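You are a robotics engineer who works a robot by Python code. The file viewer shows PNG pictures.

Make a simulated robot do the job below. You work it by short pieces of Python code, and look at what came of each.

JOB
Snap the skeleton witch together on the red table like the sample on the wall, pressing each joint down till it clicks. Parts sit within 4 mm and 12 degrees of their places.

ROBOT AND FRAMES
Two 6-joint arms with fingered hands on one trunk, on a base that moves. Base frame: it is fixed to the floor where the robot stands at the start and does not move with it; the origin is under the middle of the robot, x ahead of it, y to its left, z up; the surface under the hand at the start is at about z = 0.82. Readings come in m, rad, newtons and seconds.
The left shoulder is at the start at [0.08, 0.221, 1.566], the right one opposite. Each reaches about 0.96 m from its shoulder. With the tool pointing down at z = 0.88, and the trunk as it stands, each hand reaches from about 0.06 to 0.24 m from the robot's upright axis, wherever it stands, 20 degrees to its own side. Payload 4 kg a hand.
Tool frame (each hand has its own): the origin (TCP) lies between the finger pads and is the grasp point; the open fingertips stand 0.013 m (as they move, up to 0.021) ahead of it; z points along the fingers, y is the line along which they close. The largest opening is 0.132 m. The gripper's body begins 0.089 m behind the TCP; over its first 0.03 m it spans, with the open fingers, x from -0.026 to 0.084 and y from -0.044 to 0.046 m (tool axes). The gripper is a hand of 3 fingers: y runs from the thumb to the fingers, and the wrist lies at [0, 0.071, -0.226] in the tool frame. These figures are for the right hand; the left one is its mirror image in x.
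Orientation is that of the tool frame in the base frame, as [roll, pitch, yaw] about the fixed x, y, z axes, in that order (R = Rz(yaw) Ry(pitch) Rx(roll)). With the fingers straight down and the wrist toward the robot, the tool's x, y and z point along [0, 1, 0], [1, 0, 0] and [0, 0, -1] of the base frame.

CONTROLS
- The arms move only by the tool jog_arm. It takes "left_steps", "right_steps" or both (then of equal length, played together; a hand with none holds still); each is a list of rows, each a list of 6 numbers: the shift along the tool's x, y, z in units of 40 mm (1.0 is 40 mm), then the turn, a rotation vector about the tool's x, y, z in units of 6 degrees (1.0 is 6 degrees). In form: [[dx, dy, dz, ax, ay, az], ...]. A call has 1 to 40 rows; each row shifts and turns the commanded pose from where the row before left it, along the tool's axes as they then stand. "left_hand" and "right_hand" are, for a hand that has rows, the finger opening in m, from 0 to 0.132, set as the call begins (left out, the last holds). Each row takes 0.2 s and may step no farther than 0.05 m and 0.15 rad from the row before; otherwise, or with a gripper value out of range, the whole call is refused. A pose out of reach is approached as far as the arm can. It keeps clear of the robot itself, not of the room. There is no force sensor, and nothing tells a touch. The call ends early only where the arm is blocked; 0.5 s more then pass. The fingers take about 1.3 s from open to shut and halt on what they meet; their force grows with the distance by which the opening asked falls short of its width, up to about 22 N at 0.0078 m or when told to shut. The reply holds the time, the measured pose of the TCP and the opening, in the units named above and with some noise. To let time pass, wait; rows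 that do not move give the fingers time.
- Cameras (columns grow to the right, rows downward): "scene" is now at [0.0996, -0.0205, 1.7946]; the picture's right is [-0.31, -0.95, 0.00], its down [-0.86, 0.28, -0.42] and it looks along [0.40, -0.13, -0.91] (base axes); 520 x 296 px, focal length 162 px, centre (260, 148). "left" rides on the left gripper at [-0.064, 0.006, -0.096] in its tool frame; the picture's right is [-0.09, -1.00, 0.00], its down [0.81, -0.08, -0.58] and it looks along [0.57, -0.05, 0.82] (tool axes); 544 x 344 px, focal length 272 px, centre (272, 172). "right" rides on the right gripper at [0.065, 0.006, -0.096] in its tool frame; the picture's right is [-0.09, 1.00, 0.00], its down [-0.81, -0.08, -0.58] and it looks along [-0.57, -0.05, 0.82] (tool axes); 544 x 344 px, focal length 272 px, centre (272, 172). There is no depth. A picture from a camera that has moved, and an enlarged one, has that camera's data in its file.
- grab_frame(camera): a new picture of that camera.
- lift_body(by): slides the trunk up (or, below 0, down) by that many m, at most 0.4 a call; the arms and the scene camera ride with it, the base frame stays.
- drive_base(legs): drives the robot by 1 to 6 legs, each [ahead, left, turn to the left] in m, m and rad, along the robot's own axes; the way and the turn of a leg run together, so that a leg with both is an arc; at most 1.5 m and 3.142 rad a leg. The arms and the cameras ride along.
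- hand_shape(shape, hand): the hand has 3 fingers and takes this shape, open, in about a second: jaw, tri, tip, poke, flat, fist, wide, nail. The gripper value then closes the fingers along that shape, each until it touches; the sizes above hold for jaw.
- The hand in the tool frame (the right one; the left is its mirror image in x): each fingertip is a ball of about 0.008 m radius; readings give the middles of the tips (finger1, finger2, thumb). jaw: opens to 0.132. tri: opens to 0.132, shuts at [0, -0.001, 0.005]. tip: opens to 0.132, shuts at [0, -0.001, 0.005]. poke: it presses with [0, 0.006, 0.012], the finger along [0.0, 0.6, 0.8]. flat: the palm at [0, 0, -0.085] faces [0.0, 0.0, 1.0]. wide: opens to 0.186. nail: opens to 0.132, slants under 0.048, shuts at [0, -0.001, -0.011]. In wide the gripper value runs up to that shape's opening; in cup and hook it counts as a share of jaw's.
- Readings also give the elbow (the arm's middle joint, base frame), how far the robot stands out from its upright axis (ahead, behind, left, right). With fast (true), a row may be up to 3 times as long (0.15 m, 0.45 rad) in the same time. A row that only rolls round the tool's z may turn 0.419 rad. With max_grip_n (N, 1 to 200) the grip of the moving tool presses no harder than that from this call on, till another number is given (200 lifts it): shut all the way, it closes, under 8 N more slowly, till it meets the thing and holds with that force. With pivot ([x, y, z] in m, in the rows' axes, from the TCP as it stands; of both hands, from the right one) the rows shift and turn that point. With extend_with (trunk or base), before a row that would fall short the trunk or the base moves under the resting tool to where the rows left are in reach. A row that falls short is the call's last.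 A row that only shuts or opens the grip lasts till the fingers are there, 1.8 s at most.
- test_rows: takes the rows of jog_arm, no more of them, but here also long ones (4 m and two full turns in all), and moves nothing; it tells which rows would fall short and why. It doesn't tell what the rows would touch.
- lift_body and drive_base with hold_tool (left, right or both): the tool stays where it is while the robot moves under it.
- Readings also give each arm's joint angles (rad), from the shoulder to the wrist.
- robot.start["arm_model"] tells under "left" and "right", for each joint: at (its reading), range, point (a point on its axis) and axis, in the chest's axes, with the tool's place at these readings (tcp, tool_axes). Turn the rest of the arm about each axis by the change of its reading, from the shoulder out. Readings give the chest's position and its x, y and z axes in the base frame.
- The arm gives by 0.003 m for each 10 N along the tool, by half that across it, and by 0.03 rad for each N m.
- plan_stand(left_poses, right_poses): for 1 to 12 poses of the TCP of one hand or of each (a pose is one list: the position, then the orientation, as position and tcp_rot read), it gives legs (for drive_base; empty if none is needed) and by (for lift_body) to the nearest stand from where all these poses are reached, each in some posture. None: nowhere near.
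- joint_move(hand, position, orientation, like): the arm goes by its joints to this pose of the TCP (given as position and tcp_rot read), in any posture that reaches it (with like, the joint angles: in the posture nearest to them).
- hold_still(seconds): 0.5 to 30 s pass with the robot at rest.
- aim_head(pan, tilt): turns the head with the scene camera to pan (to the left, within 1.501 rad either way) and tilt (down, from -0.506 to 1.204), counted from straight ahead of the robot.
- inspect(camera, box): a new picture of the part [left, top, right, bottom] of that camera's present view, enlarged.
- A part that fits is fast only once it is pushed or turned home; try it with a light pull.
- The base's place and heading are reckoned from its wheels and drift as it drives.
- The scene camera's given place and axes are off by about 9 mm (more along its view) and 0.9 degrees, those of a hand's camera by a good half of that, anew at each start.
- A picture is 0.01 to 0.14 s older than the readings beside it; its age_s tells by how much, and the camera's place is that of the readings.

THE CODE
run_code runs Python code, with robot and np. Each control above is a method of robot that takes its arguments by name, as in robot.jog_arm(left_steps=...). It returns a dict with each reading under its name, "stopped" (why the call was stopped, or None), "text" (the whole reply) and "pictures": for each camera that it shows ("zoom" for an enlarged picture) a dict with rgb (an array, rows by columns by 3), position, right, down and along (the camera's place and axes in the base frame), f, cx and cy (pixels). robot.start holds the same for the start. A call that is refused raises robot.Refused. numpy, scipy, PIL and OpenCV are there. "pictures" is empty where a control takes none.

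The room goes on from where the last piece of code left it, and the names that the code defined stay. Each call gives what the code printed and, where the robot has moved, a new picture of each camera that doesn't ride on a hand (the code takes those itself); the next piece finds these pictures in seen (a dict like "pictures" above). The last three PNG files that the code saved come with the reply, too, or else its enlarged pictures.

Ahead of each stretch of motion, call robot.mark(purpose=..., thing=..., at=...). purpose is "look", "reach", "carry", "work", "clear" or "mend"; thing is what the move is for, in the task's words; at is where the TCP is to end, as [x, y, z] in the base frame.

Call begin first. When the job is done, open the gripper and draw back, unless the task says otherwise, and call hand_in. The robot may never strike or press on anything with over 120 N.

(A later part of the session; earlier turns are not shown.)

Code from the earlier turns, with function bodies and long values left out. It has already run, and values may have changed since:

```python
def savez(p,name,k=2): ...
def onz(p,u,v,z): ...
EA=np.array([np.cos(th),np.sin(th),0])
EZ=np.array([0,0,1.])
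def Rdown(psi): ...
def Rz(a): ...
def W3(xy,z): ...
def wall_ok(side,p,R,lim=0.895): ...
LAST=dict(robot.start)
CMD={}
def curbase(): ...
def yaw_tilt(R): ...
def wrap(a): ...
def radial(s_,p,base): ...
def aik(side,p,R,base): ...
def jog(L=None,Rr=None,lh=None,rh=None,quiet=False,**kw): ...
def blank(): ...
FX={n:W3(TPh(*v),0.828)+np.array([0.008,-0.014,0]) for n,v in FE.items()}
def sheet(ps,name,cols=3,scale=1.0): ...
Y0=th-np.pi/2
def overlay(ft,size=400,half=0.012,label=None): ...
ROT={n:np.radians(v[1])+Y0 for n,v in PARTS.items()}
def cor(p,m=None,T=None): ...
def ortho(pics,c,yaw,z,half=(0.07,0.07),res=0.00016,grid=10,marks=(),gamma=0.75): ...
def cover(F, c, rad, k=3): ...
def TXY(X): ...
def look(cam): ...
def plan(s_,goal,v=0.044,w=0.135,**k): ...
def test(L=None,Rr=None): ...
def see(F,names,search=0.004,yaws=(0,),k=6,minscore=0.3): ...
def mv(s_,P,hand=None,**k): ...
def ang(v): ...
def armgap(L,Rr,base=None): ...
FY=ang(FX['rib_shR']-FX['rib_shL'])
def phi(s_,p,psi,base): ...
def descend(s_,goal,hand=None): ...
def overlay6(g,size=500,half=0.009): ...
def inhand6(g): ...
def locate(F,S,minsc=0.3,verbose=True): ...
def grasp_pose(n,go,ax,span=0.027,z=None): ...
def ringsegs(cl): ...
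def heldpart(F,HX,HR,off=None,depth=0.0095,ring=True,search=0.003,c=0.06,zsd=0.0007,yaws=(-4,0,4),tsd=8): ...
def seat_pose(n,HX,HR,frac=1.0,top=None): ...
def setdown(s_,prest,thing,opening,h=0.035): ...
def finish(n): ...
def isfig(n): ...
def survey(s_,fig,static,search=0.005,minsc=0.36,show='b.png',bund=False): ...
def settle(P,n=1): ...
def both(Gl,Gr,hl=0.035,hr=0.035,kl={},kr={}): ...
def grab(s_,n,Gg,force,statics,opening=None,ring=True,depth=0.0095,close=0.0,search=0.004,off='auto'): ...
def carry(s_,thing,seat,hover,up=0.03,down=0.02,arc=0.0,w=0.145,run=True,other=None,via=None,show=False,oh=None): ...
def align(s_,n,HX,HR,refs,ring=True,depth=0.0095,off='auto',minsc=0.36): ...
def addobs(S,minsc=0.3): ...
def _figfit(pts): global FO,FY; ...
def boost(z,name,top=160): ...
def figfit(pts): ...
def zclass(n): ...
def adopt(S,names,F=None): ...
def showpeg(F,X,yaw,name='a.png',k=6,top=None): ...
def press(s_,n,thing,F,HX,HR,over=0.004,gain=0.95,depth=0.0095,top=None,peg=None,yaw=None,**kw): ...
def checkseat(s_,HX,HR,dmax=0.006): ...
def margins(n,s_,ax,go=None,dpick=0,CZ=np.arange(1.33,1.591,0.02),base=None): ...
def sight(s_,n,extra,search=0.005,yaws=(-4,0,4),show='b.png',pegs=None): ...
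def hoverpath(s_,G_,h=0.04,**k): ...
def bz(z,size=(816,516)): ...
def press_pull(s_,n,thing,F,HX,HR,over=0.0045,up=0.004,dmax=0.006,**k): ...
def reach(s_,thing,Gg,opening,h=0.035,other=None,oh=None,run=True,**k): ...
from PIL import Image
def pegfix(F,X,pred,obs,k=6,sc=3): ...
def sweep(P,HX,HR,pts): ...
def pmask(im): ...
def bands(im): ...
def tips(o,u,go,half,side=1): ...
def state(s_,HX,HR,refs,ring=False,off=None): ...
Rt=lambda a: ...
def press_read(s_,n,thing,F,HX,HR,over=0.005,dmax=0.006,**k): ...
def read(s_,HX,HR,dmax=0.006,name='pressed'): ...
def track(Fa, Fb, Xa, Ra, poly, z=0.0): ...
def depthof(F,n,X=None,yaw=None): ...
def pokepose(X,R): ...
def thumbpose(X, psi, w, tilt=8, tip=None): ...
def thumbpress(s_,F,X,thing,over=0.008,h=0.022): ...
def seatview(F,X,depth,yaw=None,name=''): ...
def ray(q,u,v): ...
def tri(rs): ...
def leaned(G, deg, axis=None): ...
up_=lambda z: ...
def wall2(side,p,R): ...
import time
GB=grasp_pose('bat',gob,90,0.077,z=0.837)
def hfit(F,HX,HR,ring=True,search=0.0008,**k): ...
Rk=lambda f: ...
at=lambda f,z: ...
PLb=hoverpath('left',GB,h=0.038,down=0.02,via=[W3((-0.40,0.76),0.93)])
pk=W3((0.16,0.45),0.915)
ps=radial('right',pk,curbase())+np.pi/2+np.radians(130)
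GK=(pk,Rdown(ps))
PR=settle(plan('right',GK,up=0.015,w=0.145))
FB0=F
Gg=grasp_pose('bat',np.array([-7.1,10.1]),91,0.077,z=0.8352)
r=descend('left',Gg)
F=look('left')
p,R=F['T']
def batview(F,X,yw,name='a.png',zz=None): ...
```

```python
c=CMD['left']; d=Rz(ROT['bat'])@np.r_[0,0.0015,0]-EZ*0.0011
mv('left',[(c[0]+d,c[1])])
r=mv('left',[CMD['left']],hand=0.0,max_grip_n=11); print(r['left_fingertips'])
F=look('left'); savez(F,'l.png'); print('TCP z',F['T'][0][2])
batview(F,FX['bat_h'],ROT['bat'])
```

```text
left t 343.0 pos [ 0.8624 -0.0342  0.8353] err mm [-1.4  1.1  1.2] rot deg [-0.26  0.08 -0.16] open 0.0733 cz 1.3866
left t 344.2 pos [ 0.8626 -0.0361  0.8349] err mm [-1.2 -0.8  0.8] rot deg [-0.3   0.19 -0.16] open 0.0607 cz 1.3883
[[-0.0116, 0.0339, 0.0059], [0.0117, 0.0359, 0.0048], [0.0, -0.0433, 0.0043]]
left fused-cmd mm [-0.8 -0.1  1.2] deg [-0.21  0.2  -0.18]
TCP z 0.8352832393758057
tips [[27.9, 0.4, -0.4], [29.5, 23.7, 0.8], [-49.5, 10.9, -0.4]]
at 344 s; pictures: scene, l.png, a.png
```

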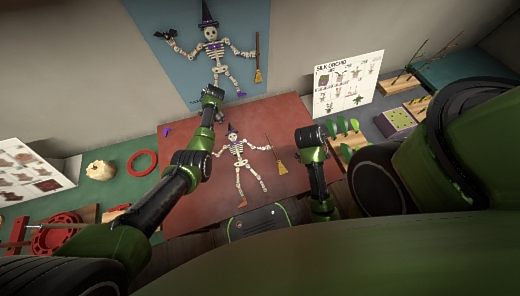

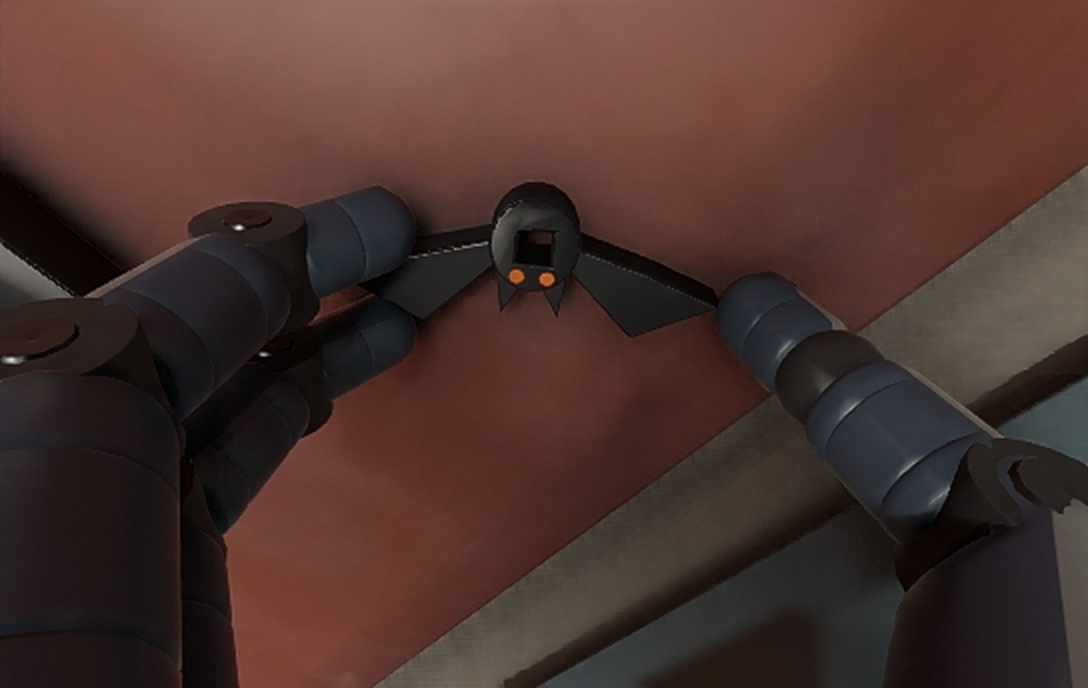

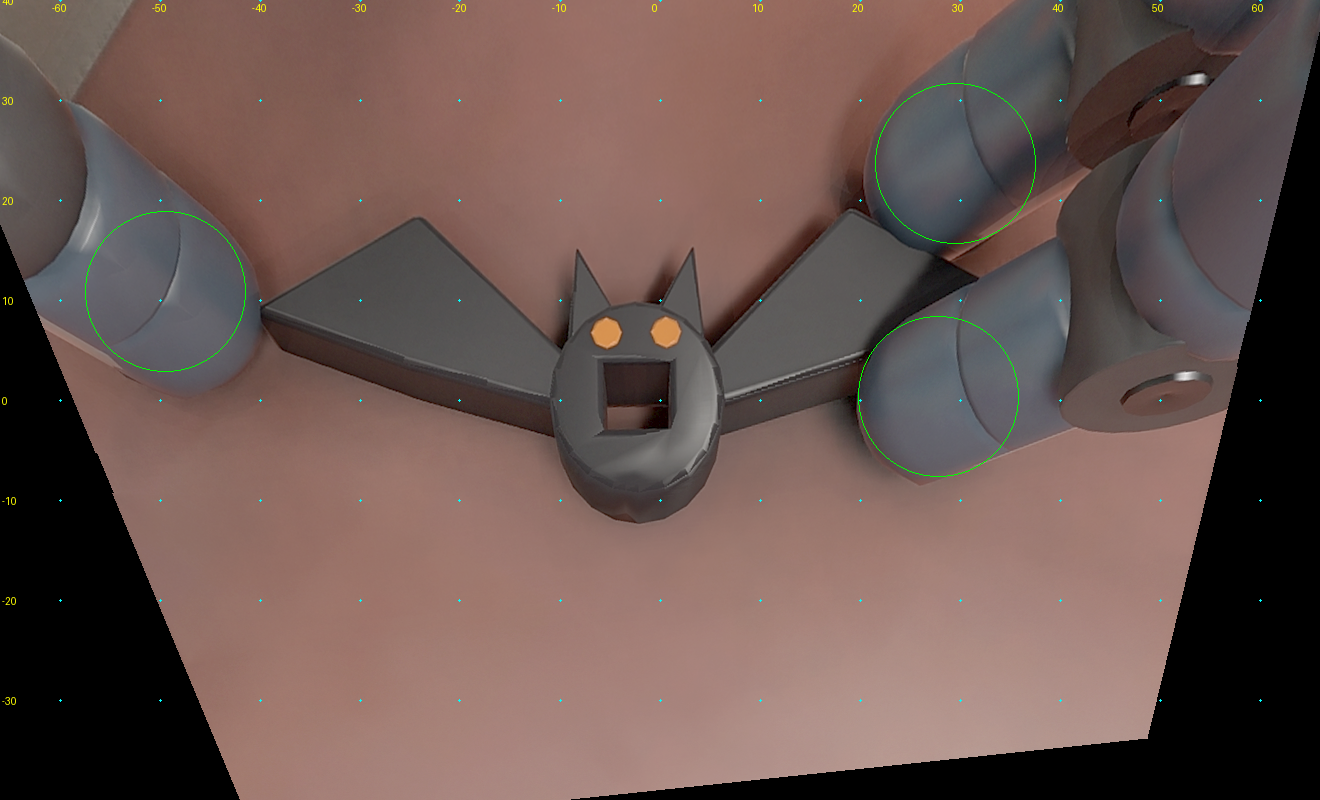

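```python
p,R=F['T']; X0=FX['bat_h']+Rz(ROT['bat'])@np.r_[-0.0023,0.0004,0]; HX=R.T@(X0-p); HR=R.T@Rz(ROT['bat']+np.radians(0.7)); Fa=F
g0=hfit(F,HX,HR,ring=False,depth=0.0085); HX,HR=inhand6(g0)
seat=seat_pose('bat',HX,HR,0.7)
robot.mark(purpose='carry',thing='bat',at=[float(x) for x in seat[0]])
c0=CMD['left']; r=mv('left',[(c0[0]+EZ*h,c0[1]) for h in (0.003,0.009,0.018)]); print(r['left_fingertips'])
Fb=look('left'); savez(Fb,'l.png'); g=hfit(Fb,HX,HR,ring=False,depth=0.0085)
sheet([overlay6(g0,500,0.012),overlay6(g,500,0.012)],'a.png',2)
```

```text
sc 0.70 top(tool) [-11.52   3.51   3.83] bottom(tool) [-12.01   3.63  12.31] lean toward tool x,y deg [ 3.3 -0.8] world z 0.8315 yaw -58.9
sc 0.71 top(tool) [-11.58   3.5    3.72] bottom(tool) [-12.07   3.63  12.21] lean toward tool x,y deg [ 3.3 -0.9] world z 0.8316 yaw -59.2
sc 0.71 top(tool) [-11.52   3.5    3.82] bottom(tool) [-12.01   3.63  12.3 ] lean toward tool x,y deg [ 3.3 -0.9] world z 0.8315 yaw -59.0
sc 0.71 top(tool) [-11.54   3.51   3.79] bottom(tool) [-12.02   3.64  12.28] lean toward tool x,y deg [ 3.2 -0.9] world z 0.8315 yaw -58.8
sc 0.66 top(tool) [-11.71   3.77   3.43] bottom(tool) [-12.21   3.68  11.92] lean toward tool x,y deg [3.3 0.6] world z 0.8319 yaw -57.8
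left t 345.4 pos [ 0.8638 -0.0353  0.8515] err mm [ 0.   0.  -0.6] rot deg [-0.28  0.32 -0.16] open 0.0569 cz 1.3885
[[-0.0118, 0.0244, 0.0056], [0.0121, 0.0267, 0.0061], [-0.0009, -0.0509, 0.0044]]
left fused-cmd mm [0.8 0.3 0.7] deg [-0.19  0.27 -0.12]
sc 0.13 top(tool) [-12.2    3.35   3.75] bottom(tool) [-11.62   4.6   12.14] lean toward tool x,y deg [-3.9 -8.4] world z 0.8491 yaw -59.9
sc 0.13 top(tool) [-12.29   3.42   3.56] bottom(tool) [-11.65   4.21  12.  ] lean toward tool x,y deg [-4.3 -5.3] world z 0.8493 yaw -58.4
sc 0.14 top(tool) [-12.61   3.64   3.42] bottom(tool) [-11.67   4.91  11.77] lean toward tool x,y deg [-6.3 -8.6] world z 0.8494 yaw -50.4
sc 0.13 top(tool) [-12.29   3.49   3.36] bottom(tool) [-11.67   3.45  11.84] lean toward tool x,y deg [-4.2  0.3] world z 0.8495 yaw -59.5
sc 0.13 top(tool) [-12.06   3.42   3.97] bottom(tool) [-11.45   3.62  12.44] lean toward tool x,y deg [-4.1 -1.3] world z 0.8489 yaw -56.9
at 345 s; pictures: scene, l.png, a.png
```

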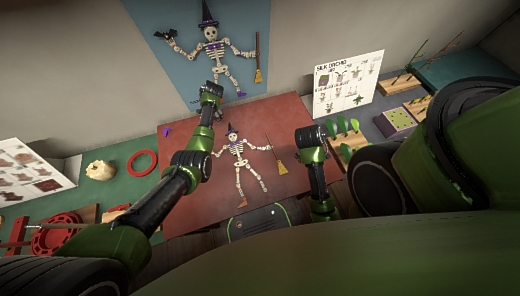

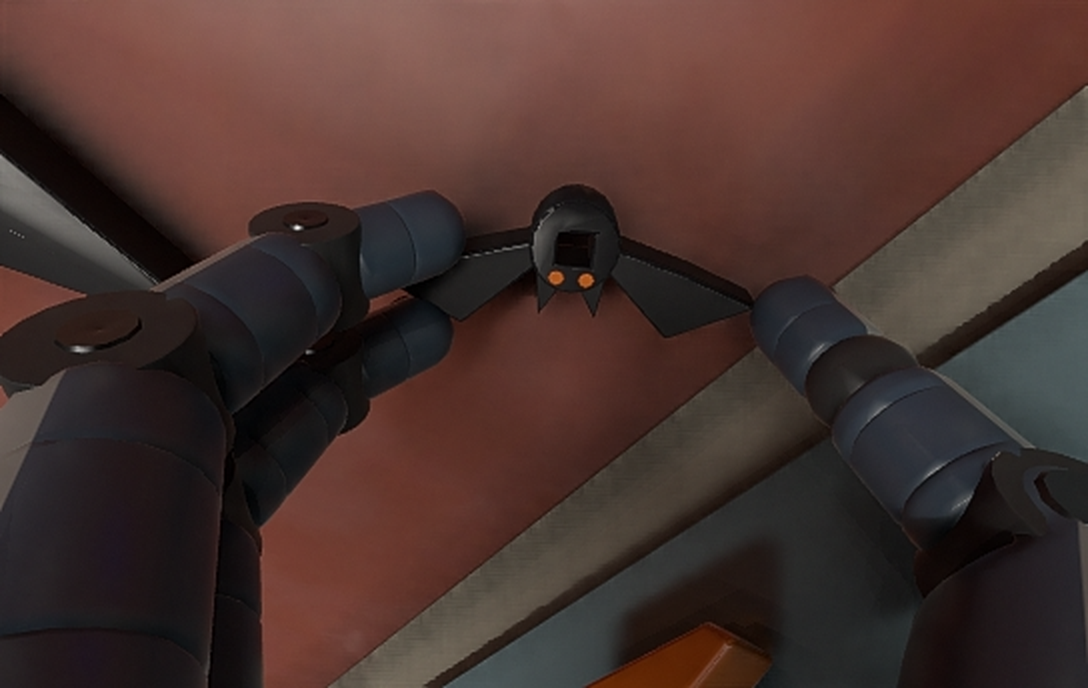

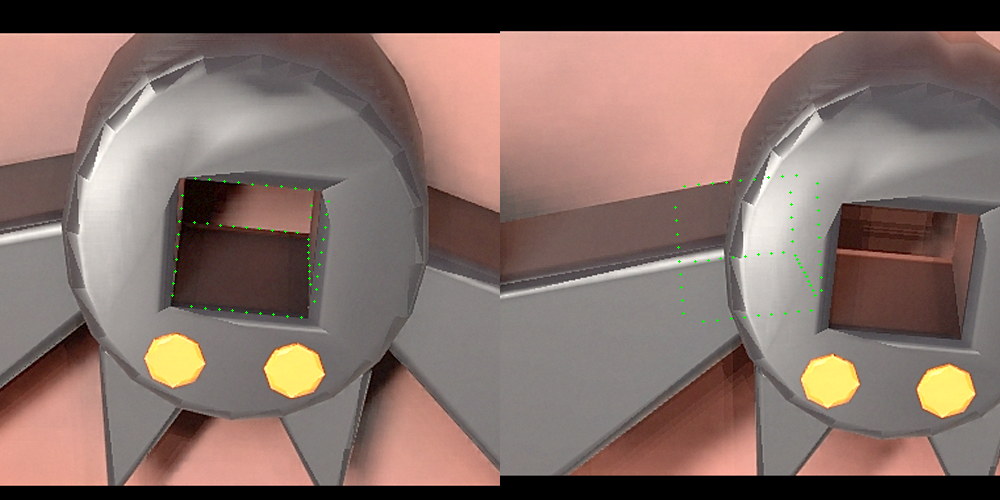

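```python
HX1=HX+np.array([0,-0.0078,0.0003])
g=heldpart(Fb,HX1,HR,None,search=0.003,c=0.04,ring=False,depth=0.0085); HX1,HR1=inhand6(g)
time.sleep(1.5)
Fc=look('left'); print(Fb['t'],Fc['t']); g2=hfit(Fc,HX1,HR1,ring=False,depth=0.0085)
sheet([overlay6(g,500,0.012),overlay6(g2,500,0.012)],'a.png',2)
HX,HR=inhand6(g2); batview(Fc,g2['X'],ang(g2['R'][:,0]),'b.png')
```

```text
sc 0.74 top(tool) [-11.41  -3.93   4.81] bottom(tool) [-11.79  -3.92  13.3 ] lean toward tool x,y deg [ 2.5 -0.1] world z 0.8479 yaw -57.5
left fused-cmd mm [0.8 0.3 0.7] deg [-0.19  0.27 -0.12]
345.4 345.4
sc 0.77 top(tool) [-11.12  -4.     5.42] bottom(tool) [-11.3   -4.02  13.91] lean toward tool x,y deg [1.2 0.2] world z 0.8472 yaw -57.4
sc 0.77 top(tool) [-11.12  -4.     5.42] bottom(tool) [-11.29  -4.01  13.91] lean toward tool x,y deg [1.2 0.1] world z 0.8472 yaw -57.4
sc 0.77 top(tool) [-11.12  -4.     5.42] bottom(tool) [-11.3   -4.01  13.92] lean toward tool x,y deg [1.2 0.1] world z 0.8472 yaw -57.3
sc 0.77 top(tool) [-11.13  -3.99   5.41] bottom(tool) [-11.3   -4.01  13.9 ] lean toward tool x,y deg [1.1 0.1] world z 0.8473 yaw -57.4
sc 0.77 top(tool) [-11.1   -4.     5.46] bottom(tool) [-11.27  -4.01  13.96] lean toward tool x,y deg [1.2 0.1] world z 0.8472 yaw -57.3
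tips [[28.4, -0.8, 0.5], [30.8, 23.1, 0.0], [-46.9, 10.4, -0.0]]
at 345 s; pictures: a.png, b.png
```

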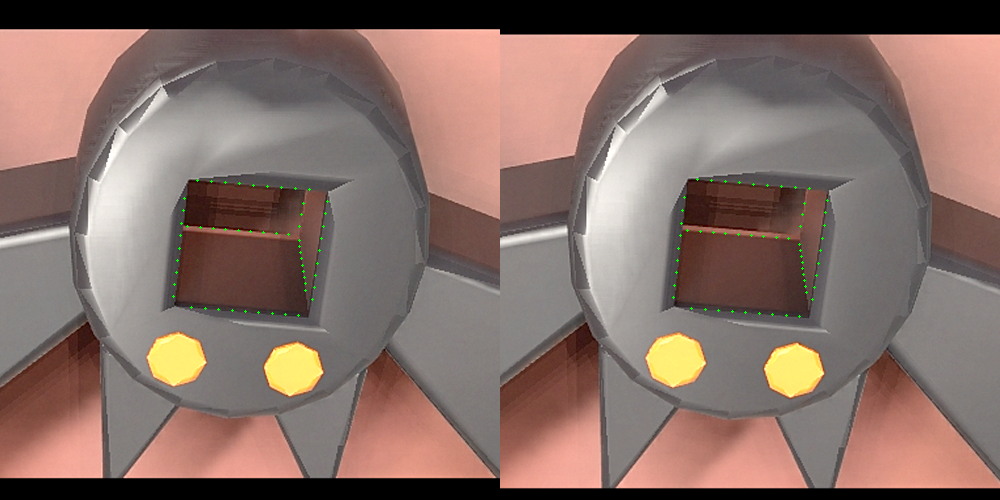

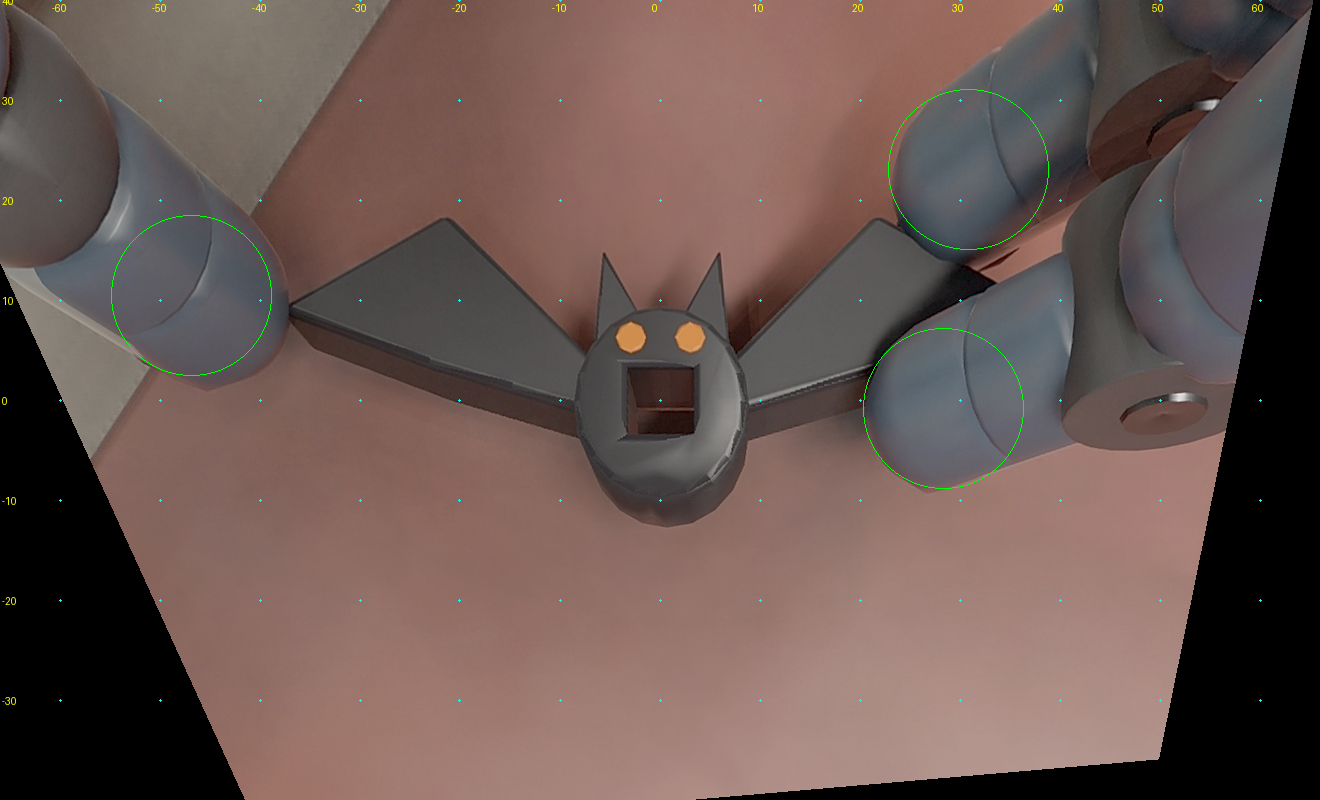

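```python
HX=(HX+HX1)/2
seat=seat_pose('bat',HX,HR,0.7); print(np.round(TXY(seat[0])*1e3),aik('left',*seat,curbase())[1])
hv=(seat[0]+EZ*0.0175,seat[1])
P=plan('left',(hv[0]+EZ*0.003,hv[1]),up=0.025,down=0.022,w=0.13,v=0.035)+[hv,hv]
print(np.round([np.r_[TXY(p)*1e3,p[2]*1e3,np.degrees(np.linalg.norm(yaw_tilt(R)[1])),wall_ok('left',p,R,0.90)*1e3] for p,R in P]).astype(int).tolist())
if test(P,None):
    r=jog(P,None); print(r['left_fingertips'])
    F=look('left'); savez(F,'l.png'); S=see(F,['ohand_h','ofore_h','skull_h'],search=0.005); locate(F,S,0.36)
    g=heldpart(F,HX,HR,None,search=0.004,c=0.04,ring=False,depth=0.0085); HX,HR=inhand6(g)
    g=hfit(F,HX,HR,ring=False,depth=0.0085); HX,HR=inhand6(g); bot=g['X']-g['R'][:,2]*0.009
    print('HX',np.round(HX*1e3,2),'peg-bottom',np.round((FX['ohand_p']-bot)*1e3,2),'tilt',np.round(np.degrees(g['R'][:2,2]),1),'yaw err %.2f'%np.degrees(wrap(ang(g['R'][:,0])-FY)))
    sheet([overlay(f,400) for f in S.values()]+[overlay6(g,400,0.011)],'a.png',4); z=showpeg(F,FX['ohand_p'],FY,'b.png')
else: blank()
```

```text
[-287.  711.] 0.13069807503997466
left rows 11 min margin 0.08 max dq 0.10 zmin 0.859 wall 0.008 qend [-0.31  0.37  0.    1.39 -0.71 -1.92 -1.44]
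[[-197, 840, 864, 1, 13], [-203, 832, 870, 1, 21], [-213, 818, 874, 1, 36], [-224, 802, 876, 0, 52], [-236, 785, 877, 0, 70], [-248, 768, 878, 0, 88], [-260, 751, 878, 0, 105], [-271, 735, 877, 0, 121], [-280, 721, 875, 1, 130], [-286, 713, 870, 2, 137], [-287, 711, 859, 1, 133], [-287, 711, 856, 1, 133], [-287, 711, 856, 1, 133]]
left t 348.6 pos [0.7619 0.0886 0.8558] err mm [ 0.3  0.9 -0.4] rot deg [-0.3   0.15 -0.43] open 0.0166 cz 1.3885
[[-0.0114, 0.0036, 0.0058], [0.011, 0.0039, 0.0047], [-0.0004, -0.0299, 0.0039]]
left fused-cmd mm [ 0.4  0.8 -0. ] deg [-0.22  0.2  -0.33]
locate: corr mm [0. 0. 0.] mrad [0. 0. 0.] res {} vs cmd [ 0.37  0.75 -0.05]
sc 0.12 top(tool) [-14.53  -6.58   4.98] bottom(tool) [-15.61  -6.34  13.41] lean toward tool x,y deg [ 7.3 -1.7] world z 0.851 yaw 14.1
sc 0.12 top(tool) [-14.71  -6.52   4.93] bottom(tool) [-15.7   -5.87  13.35] lean toward tool x,y deg [ 6.6 -4.4] world z 0.851 yaw 15.3
sc 0.13 top(tool) [-14.6   -6.54   4.74] bottom(tool) [-15.77  -6.1   13.15] lean toward tool x,y deg [ 7.9 -3. ] world z 0.8512 yaw 15.1
sc 0.12 top(tool) [-14.51  -6.76   5.12] bottom(tool) [-15.5   -6.23  13.54] lean toward tool x,y deg [ 6.7 -3.6] world z 0.8508 yaw 14.2
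sc 0.12 top(tool) [-14.74  -6.54   4.88] bottom(tool) [-15.64  -5.79  13.3 ] lean toward tool x,y deg [ 6.1 -5.1] world z 0.8511 yaw 14.7
sc 0.12 top(tool) [-14.68  -6.57   4.79] bottom(tool) [-15.64  -6.13  13.22] lean toward tool x,y deg [ 6.5 -2.9] world z 0.8512 yaw 13.2
HX [-14.6   -6.54   4.74] peg-bottom [  3.4   -3.94 -10.  ] tilt [7.8 1.3] yaw err 13.96
at 349 s; pictures: scene, l.png, a.png, b.png
```

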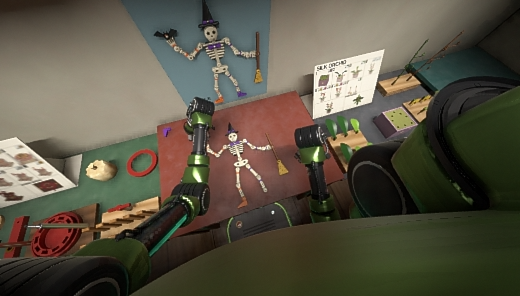

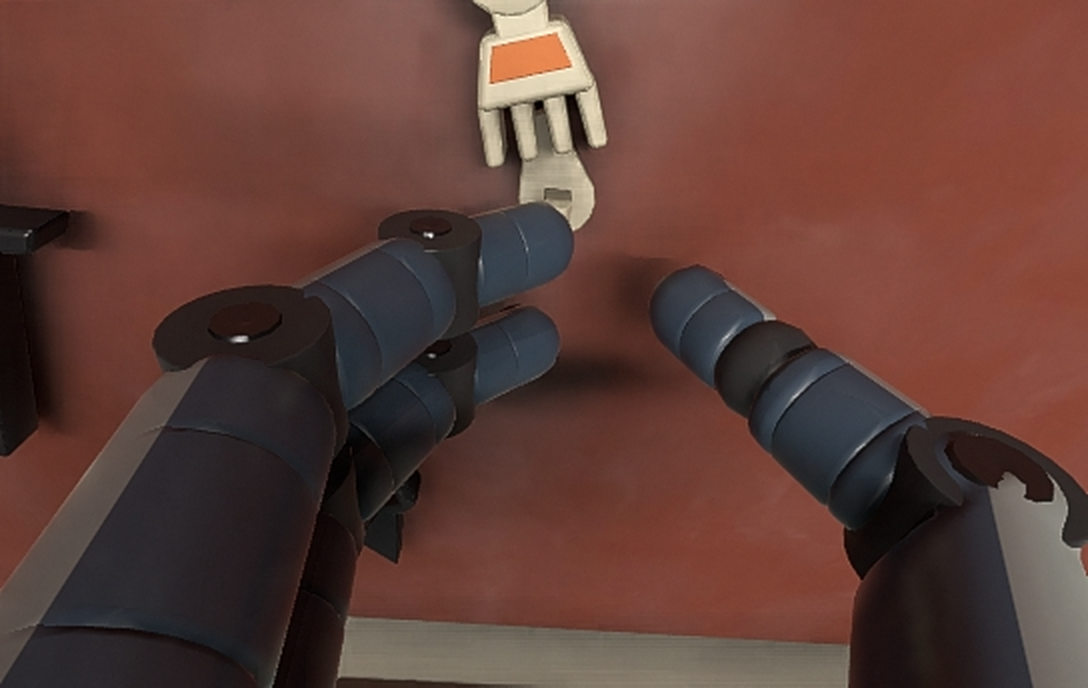

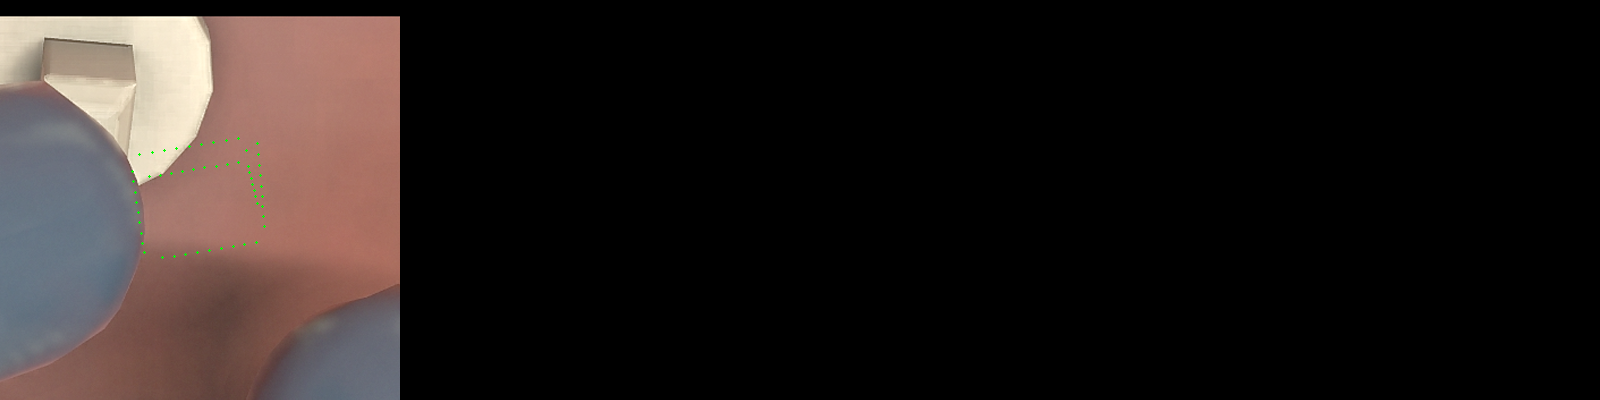

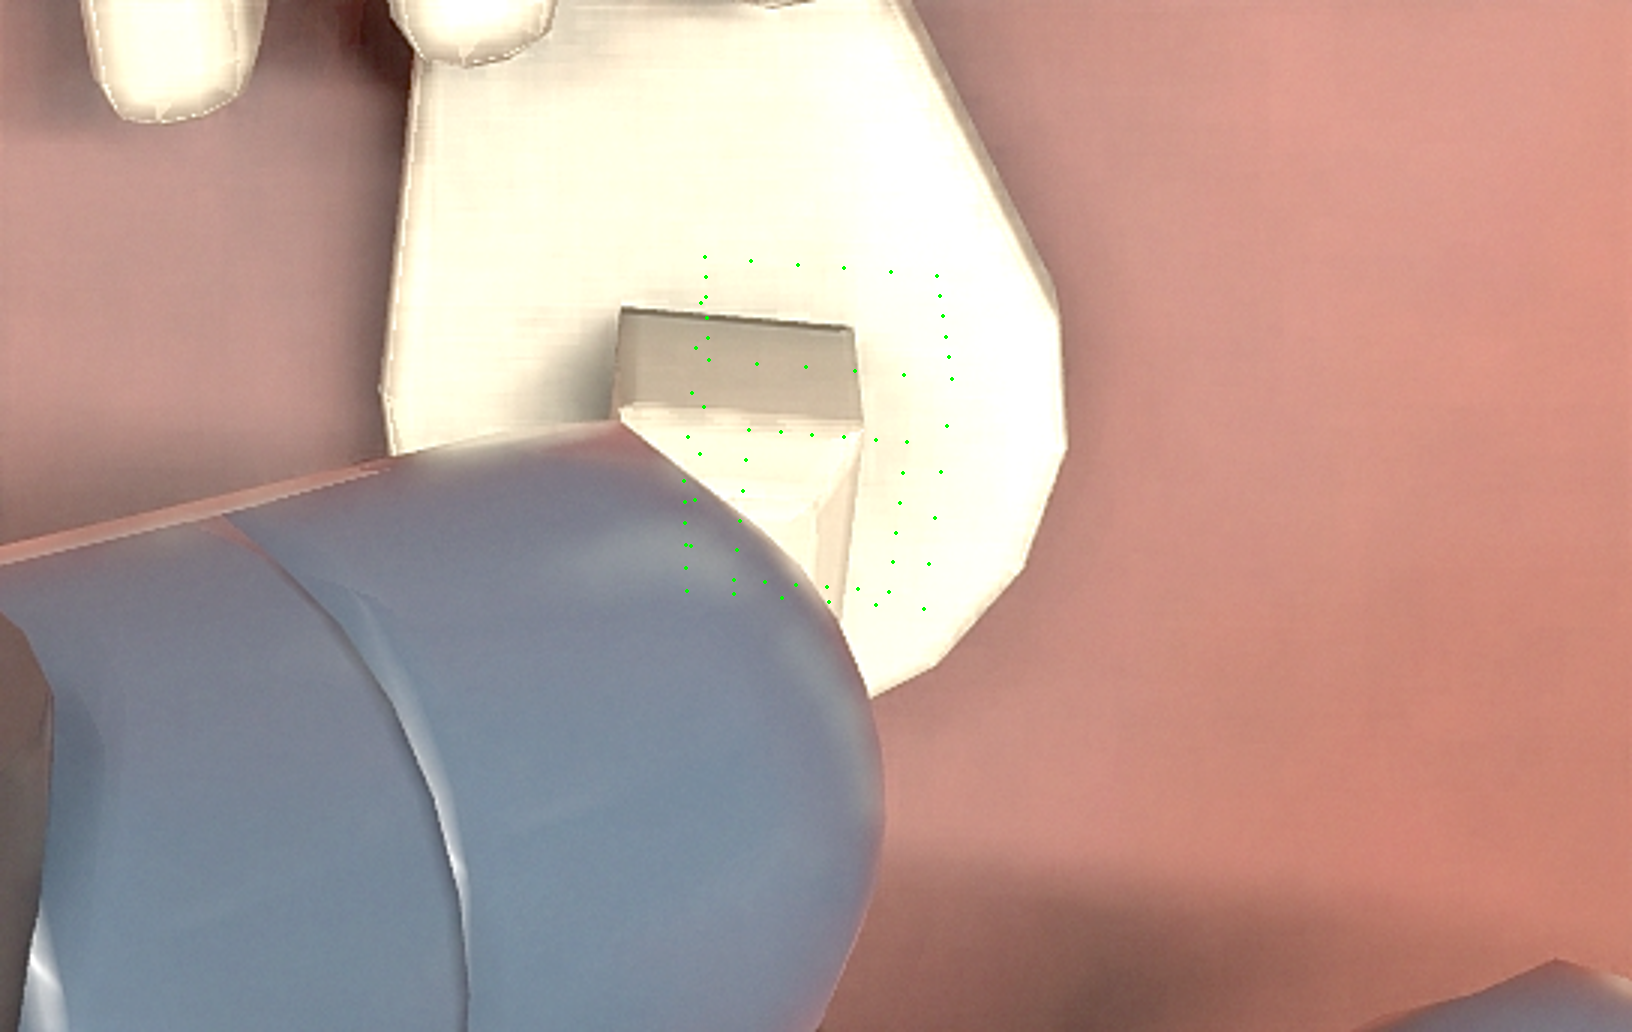

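```python
acc=[robot.inspect(camera='scene',box=[175,98,262,148])['pictures']['zoom'] for i in range(6)]
za=dict(acc[0]); za['rgb']=np.mean([a['rgb'] for a in acc],0).astype(np.uint8); za['cam']='scene'
zl=robot.inspect(camera='left',box=[140,210,276,296])['pictures']['zoom']
sheet([bz(za,(900,517)),bz(zl,(816,517))],'a.png',2)
o=ortho([za],W3((-0.22,0.80),0.83),Y0,0.829,half=(0.09,0.09),res=0.0002,gamma=0.55); Image.fromarray(o['rgb']).save('b.png')
r=robot.grab_frame(camera='left'); print(r['time_s'],r['left_opening'],r['left_fingertips'])
```

```text
Traceback (most recent call last):
  File "code224", line 6, in <module>
    r=robot.grab_frame(camera='left'); print(r['time_s'],r['left_opening'],r['left_fingertips'])
                                             ~^^^^^^^^^^
KeyError: 'time_s'
at 349 s; pictures: a.png, b.png
```

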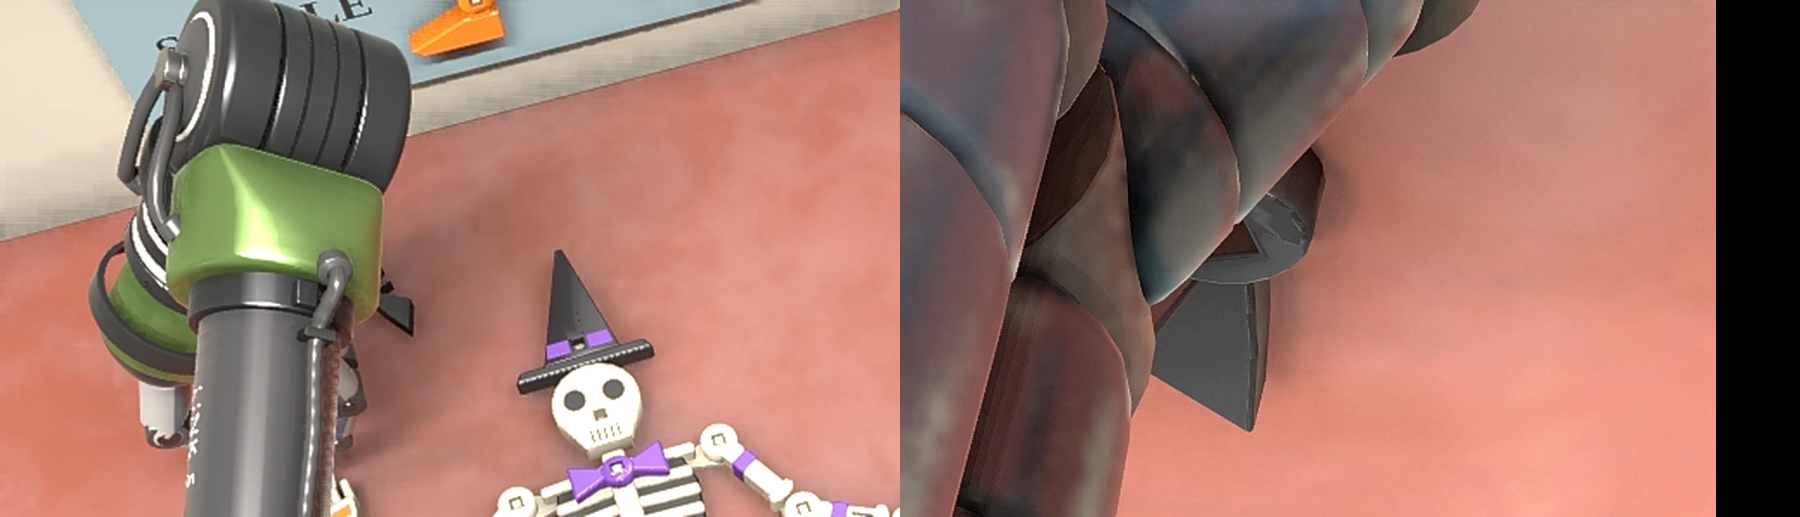

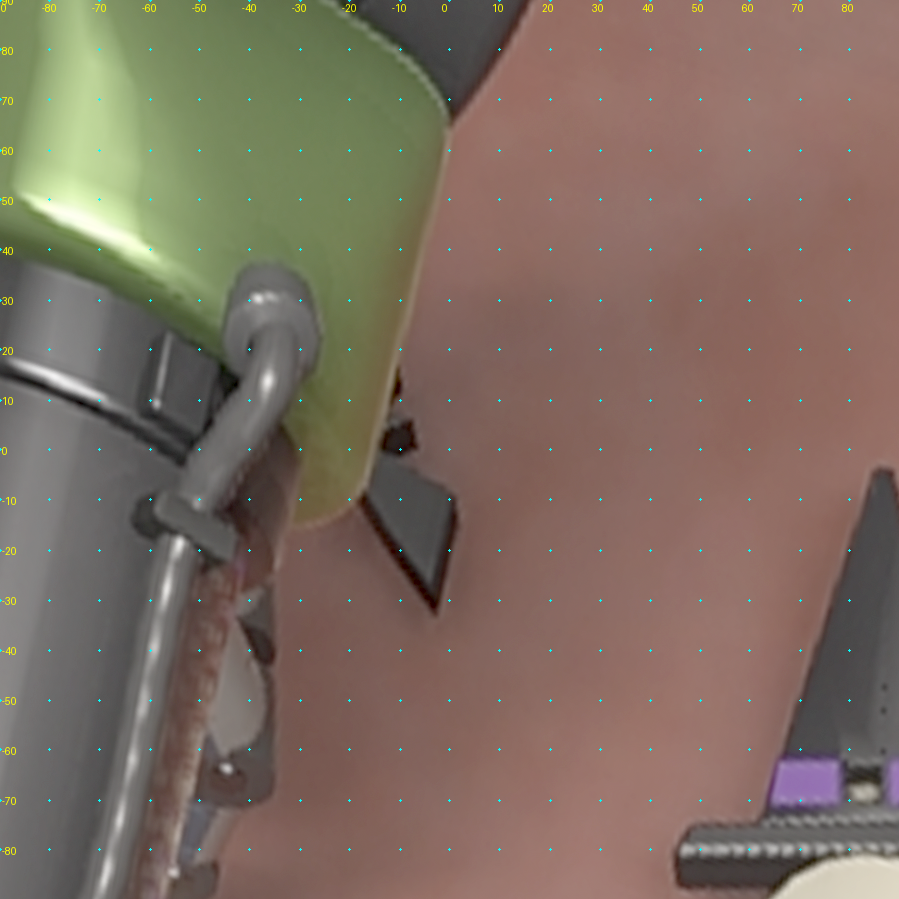

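```python
zl['cam']='left'; zl['t']=F['t']; zl['tool']=F['tool']; zl['T']=F['T']
tipL=onz(cor(zl,T=F['T']),349/816*544,429/517*344,0.829); tipR=W3((-0.2232,0.7688),0.829)
print(np.round(TXY(tipL)*1e3,1),np.round(TXY(tipR)*1e3,1),np.linalg.norm(tipL-tipR))
ROT['bat']=ang(tipR-tipL); FX['bat_h']=(tipL+tipR)/2-Rz(ROT['bat'])@np.r_[0,0.0095,0]; FX['bat_h'][2]=0.8305
print(np.round(TXY(FX['bat_h'])*1e3,1),np.degrees(wrap(ROT['bat']-Y0)))
e_=np.array([-0.949,0.313]); n_=np.array([0.313,0.949]); root=np.array([-8.7,-0.3]); gob=root+e_*16.5+n_*7.0; print(gob)
margins('bat','left',341.7,go=gob,CZ=np.arange(1.33,1.451,0.02))
for ax in (341.7,336,347):
    G_=grasp_pose('bat',gob,ax,0.030,z=0.8352)
    print(ax,['%d: wall %.3f m %.2f'%(l,wall_ok('left',*leaned(G_,l),0.916),aik('left',*leaned(G_,l),curbase())[1]) for l in (0,2,4,6)])
o=ortho([zl],FX['bat_h'],ROT['bat'],0.8295,half=(0.05,0.03),res=0.0001,gamma=0.5); Image.fromarray(o['rgb']).save('a.png')
```

```text
[-245.2  843.5] [-223.2  768.8] 0.0778396482049108
[-243.3  803.4] -73.57315047851503
[-22.1675  11.5075]
bat left 342 phi 100 -> 169 wall -0.018
     0.42  0.40  0.31  0.22  0.12  0.02 -0.09
     0.06  0.06  0.07  0.08  0.09  0.10  0.11
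341.7 ['0: wall -0.002 m 0.23', '2: wall 0.001 m 0.30', '4: wall 0.005 m 0.37', '6: wall 0.009 m 0.44']
336 ['0: wall -0.002 m 0.18', '2: wall 0.002 m 0.25', '4: wall 0.005 m 0.32', '6: wall 0.009 m 0.39']
347 ['0: wall -0.002 m 0.28', '2: wall 0.002 m 0.35', '4: wall 0.005 m 0.42', '6: wall 0.009 m 0.48']
at 349 s; pictures: a.png
```

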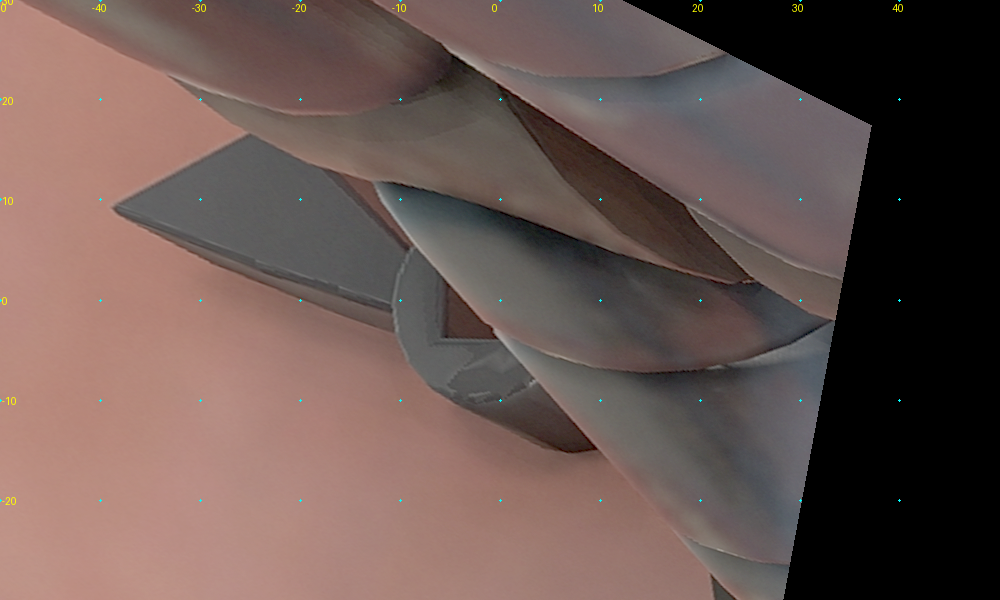

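```python
GB=leaned(grasp_pose('bat',gob,341.7,0.030,z=0.8352),2)
Gh=leaned(grasp_pose('bat',gob,341.7,0.030,z=0.8352+0.03),4); Gh=(Gh[0]-EA*0.004,Gh[1])
P=settle(plan('left',Gh,up=0.035,down=0.012,w=0.145,via=[W3((-0.27,0.74),0.885),W3((-0.25,0.78),0.88)]))
print(np.round([np.r_[TXY(p)*1e3,p[2]*1e3,np.degrees(np.linalg.norm(yaw_tilt(R)[1])),wall_ok('left',p,R,0.916)*1e3] for p,R in P]).astype(int).tolist(),armgap(P,None),test(P,None))
blank()
```

```text
left rows 26 min margin 0.08 max dq 0.15 zmin 0.865 wall -0.012 qend [-0.12  0.63  0.    1.    0.65 -1.51  1.64]
[[-287, 711, 871, 4, 161], [-286, 713, 878, 9, 177], [-285, 715, 882, 14, 185], [-283, 718, 883, 19, 193], [-282, 721, 885, 24, 199], [-280, 725, 885, 28, 202], [-278, 729, 885, 32, 205], [-275, 734, 885, 35, 205], [-273, 739, 885, 37, 203], [-270, 744, 885, 38, 200], [-268, 749, 884, 38, 193], [-265, 755, 884, 38, 186], [-262, 761, 883, 38, 177], [-260, 767, 883, 36, 165], [-257, 772, 882, 34, 152], [-255, 778, 881, 30, 135], [-253, 783, 881, 26, 117], [-251, 788, 880, 22, 97], [-249, 793, 879, 17, 78], [-247, 798, 879, 12, 61], [-245, 803, 878, 8, 46], [-244, 808, 877, 6, 32], [-242, 813, 876, 5, 22], [-240, 818, 875, 5, 15], [-239, 821, 873, 5, 12], [-239, 824, 865, 5, 9], [-239, 824, 865, 5, 9]] 0.26201237490835855 True
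at 349 s; pictures: scene, _.png
```

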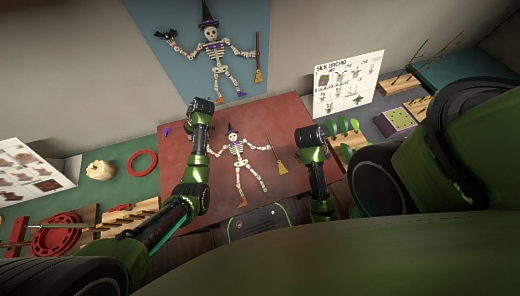

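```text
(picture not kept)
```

```python
robot.mark(purpose='mend',thing='bat',at=[float(x) for x in GB[0]])
r=jog(P,None,lh=0.027); print(r['left_fingertips'])
F=look('left'); savez(F,'l.png')
def batview(F,X,yw,name='a.png',zz=None,cx=0.0):
    p,R=F['T']; tp=[Rz(yw).T@(p+R@np.array(t)-X)*1e3 for t in LAST['left_fingertips']]; print('tips',np.round(tp,1).tolist())
    o=ortho(cover(F,X+Rz(yw)@np.r_[cx,0.008,0],0.052),X,yw,zz or X[2],half=(0.055,0.04),res=0.00008,gamma=0.55,marks=[(t[0],t[1],8) for t in tp])
    Image.fromarray(o['rgb']).save(name)
batview(F,FX['bat_h'],ROT['bat'],zz=0.831)
g=heldpart(F,F['T'][1].T@(FX['bat_h']+EZ*0.0005-F['T'][0]),F['T'][1].T@Rz(ROT['bat']),None,search=0.004,c=0.04,ring=False,depth=0.0085,tsd=2)
print(np.round(Rz(ROT['bat']).T@(g['X']-FX['bat_h'])*1e3,2)); sheet(g['views'],'b.png',1)
```

```text
left t 354.9 pos [0.8578 0.0114 0.8632] err mm [ 0.1  1.  -2. ] rot deg [-0.04  0.24 -0.42] open 0.0256 cz 1.3885
[[-0.0119, 0.0208, 0.0055], [0.0122, 0.021, 0.0052], [0.0, -0.022, 0.0051]]
left fused-cmd mm [ 0.4  0.5 -1.7] deg [-0.06  0.23 -0.39]
tips [[-37.0, -6.1, 29.2], [-14.2, -14.0, 27.9], [-12.1, 30.7, 27.0]]
sc 0.84 top(tool) [18.49  3.32 31.6 ] bottom(tool) [18.71  2.83 40.08] lean toward tool x,y deg [-1.5  3.3] world z 0.8309 yaw 285.1
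[-4.71  0.24  0.42]
at 355 s; pictures: scene, l.png, a.png, b.png
```

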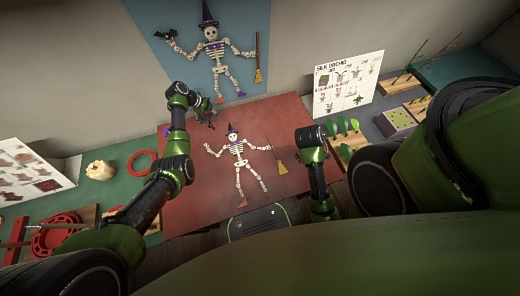

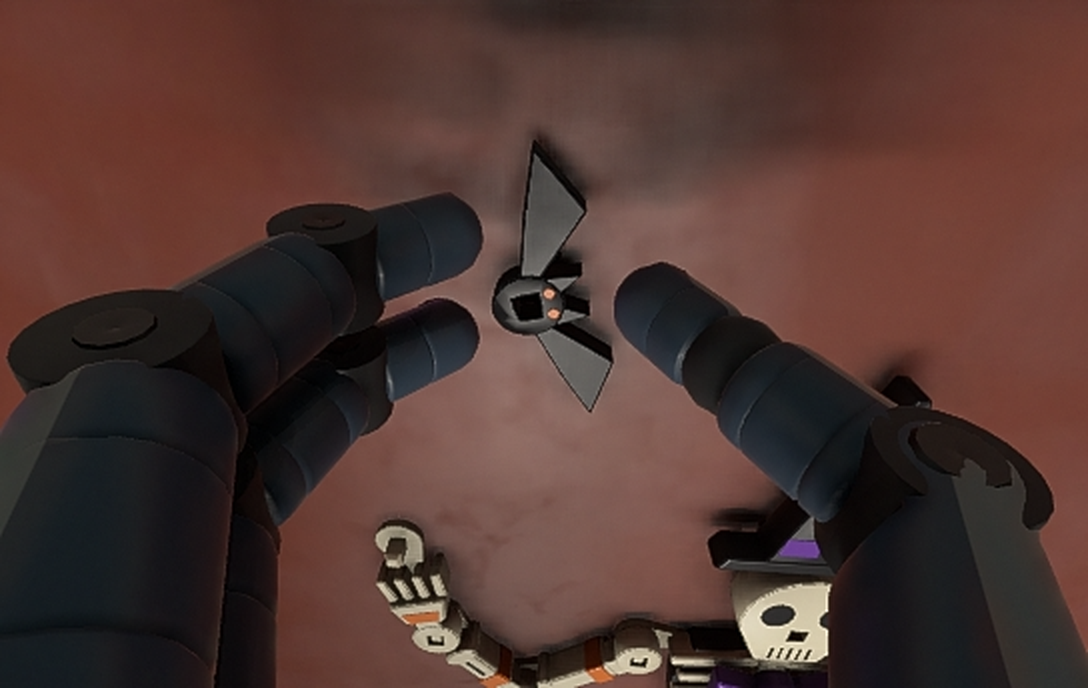

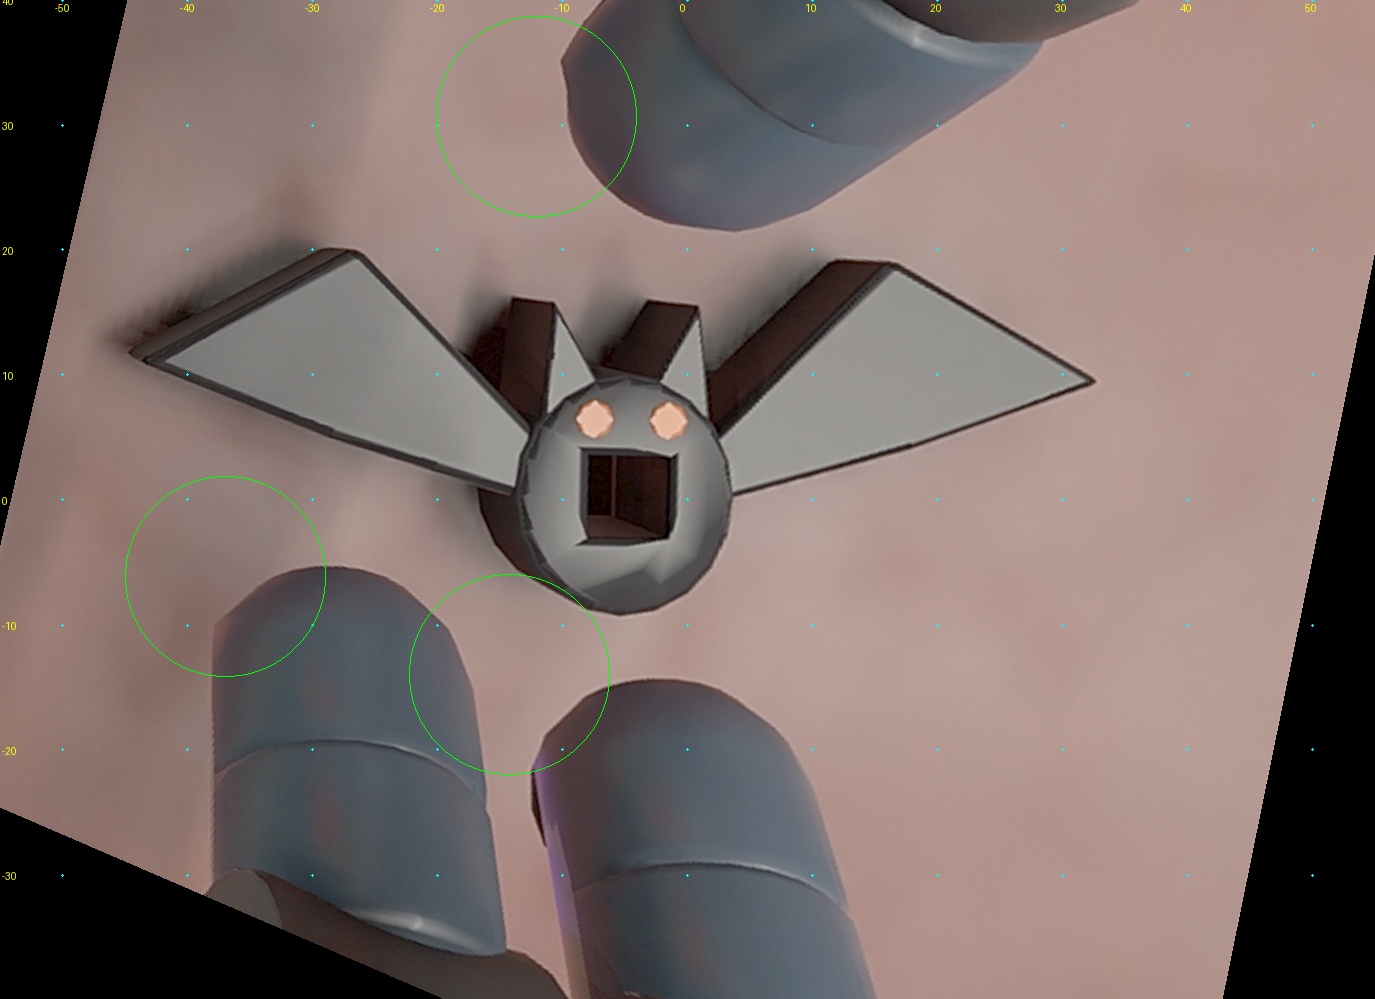

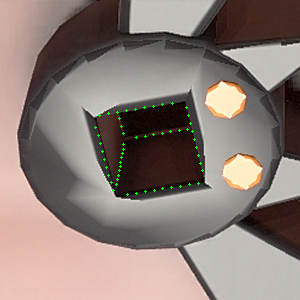

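```python
Fh=F; gh=g
S=see(F,['ohand_p','ohand_h','ofore_h','oupper_h','skull_h'],search=0.006)
for n,f in S.items(): print(n,np.round((TXY(f['X'])-TXY(FX[n]))*1e3,1),np.round(TXY(f['X'])*1e3,1))
print('bat',np.round(TXY(g['X'])*1e3,1),g['X'][2],'rot',np.degrees(wrap(ang(g['R'][:,0])-Y0)))
print('cam',np.round(np.r_[TXY(cor(F)['position']),cor(F)['position'][2]]*1e3,1))
# the board's lower edge in the earlier left picture, taken beside the bat's first place
q=cor(FB0); 
for uv in ((400/2,683/2),(870/2,335/2),(1085/2,172/2)):
    print([np.round(np.r_[TXY(onz(q,*uv,zz)),zz]*1e3,1).tolist() for zz in (0.848,0.85,0.852)])
for uv in ((310/2,687/2),(790/2,272/2),(1085/2,18/2)):
    print('table edge',np.round(TXY(onz(q,*uv,0.821))*1e3,1))
sheet([overlay(f,300) for f in S.values()],'a.png',5)
```

```text
ohand_p sc 0.48 d mm [ 1.94 -2.61  0.  ] yaw -0.3
ohand_h sc 0.61 d mm [ 2.27 -2.08  0.  ] yaw 0.7
oupper_h sc 0.60 d mm [ 2.09 -1.46  0.  ] yaw 1.5
skull_h sc 0.79 d mm [ 2.15 -1.26  0.  ] yaw 0.3
ohand_p [2.  2.6] [-289.2  702. ]
ohand_h [1.4 2.7] [-275.6  656.6]
oupper_h [0.9 2.4] [-193.2  650.4]
skull_h [0.6 2.4] [-140.1  683.3]
bat [-244.4  808. ] 0.8309176935212421 rot -74.92516897252925
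cam [-239.5  873.6  956.1]
[[15.0, 915.2, 848.0], [10.4, 913.3, 850.0], [5.9, 911.3, 852.0]]
[[-227.3, 915.8, 848.0], [-227.6, 913.8, 850.0], [-227.8, 911.9, 852.0]]
[[-277.5, 915.1, 848.0], [-276.9, 913.1, 850.0], [-276.2, 911.2, 852.0]]
table edge [113.4 903.2]
table edge [-223.3  905.1]
table edge [-301.8  905.7]
at 355 s; pictures: a.png
```

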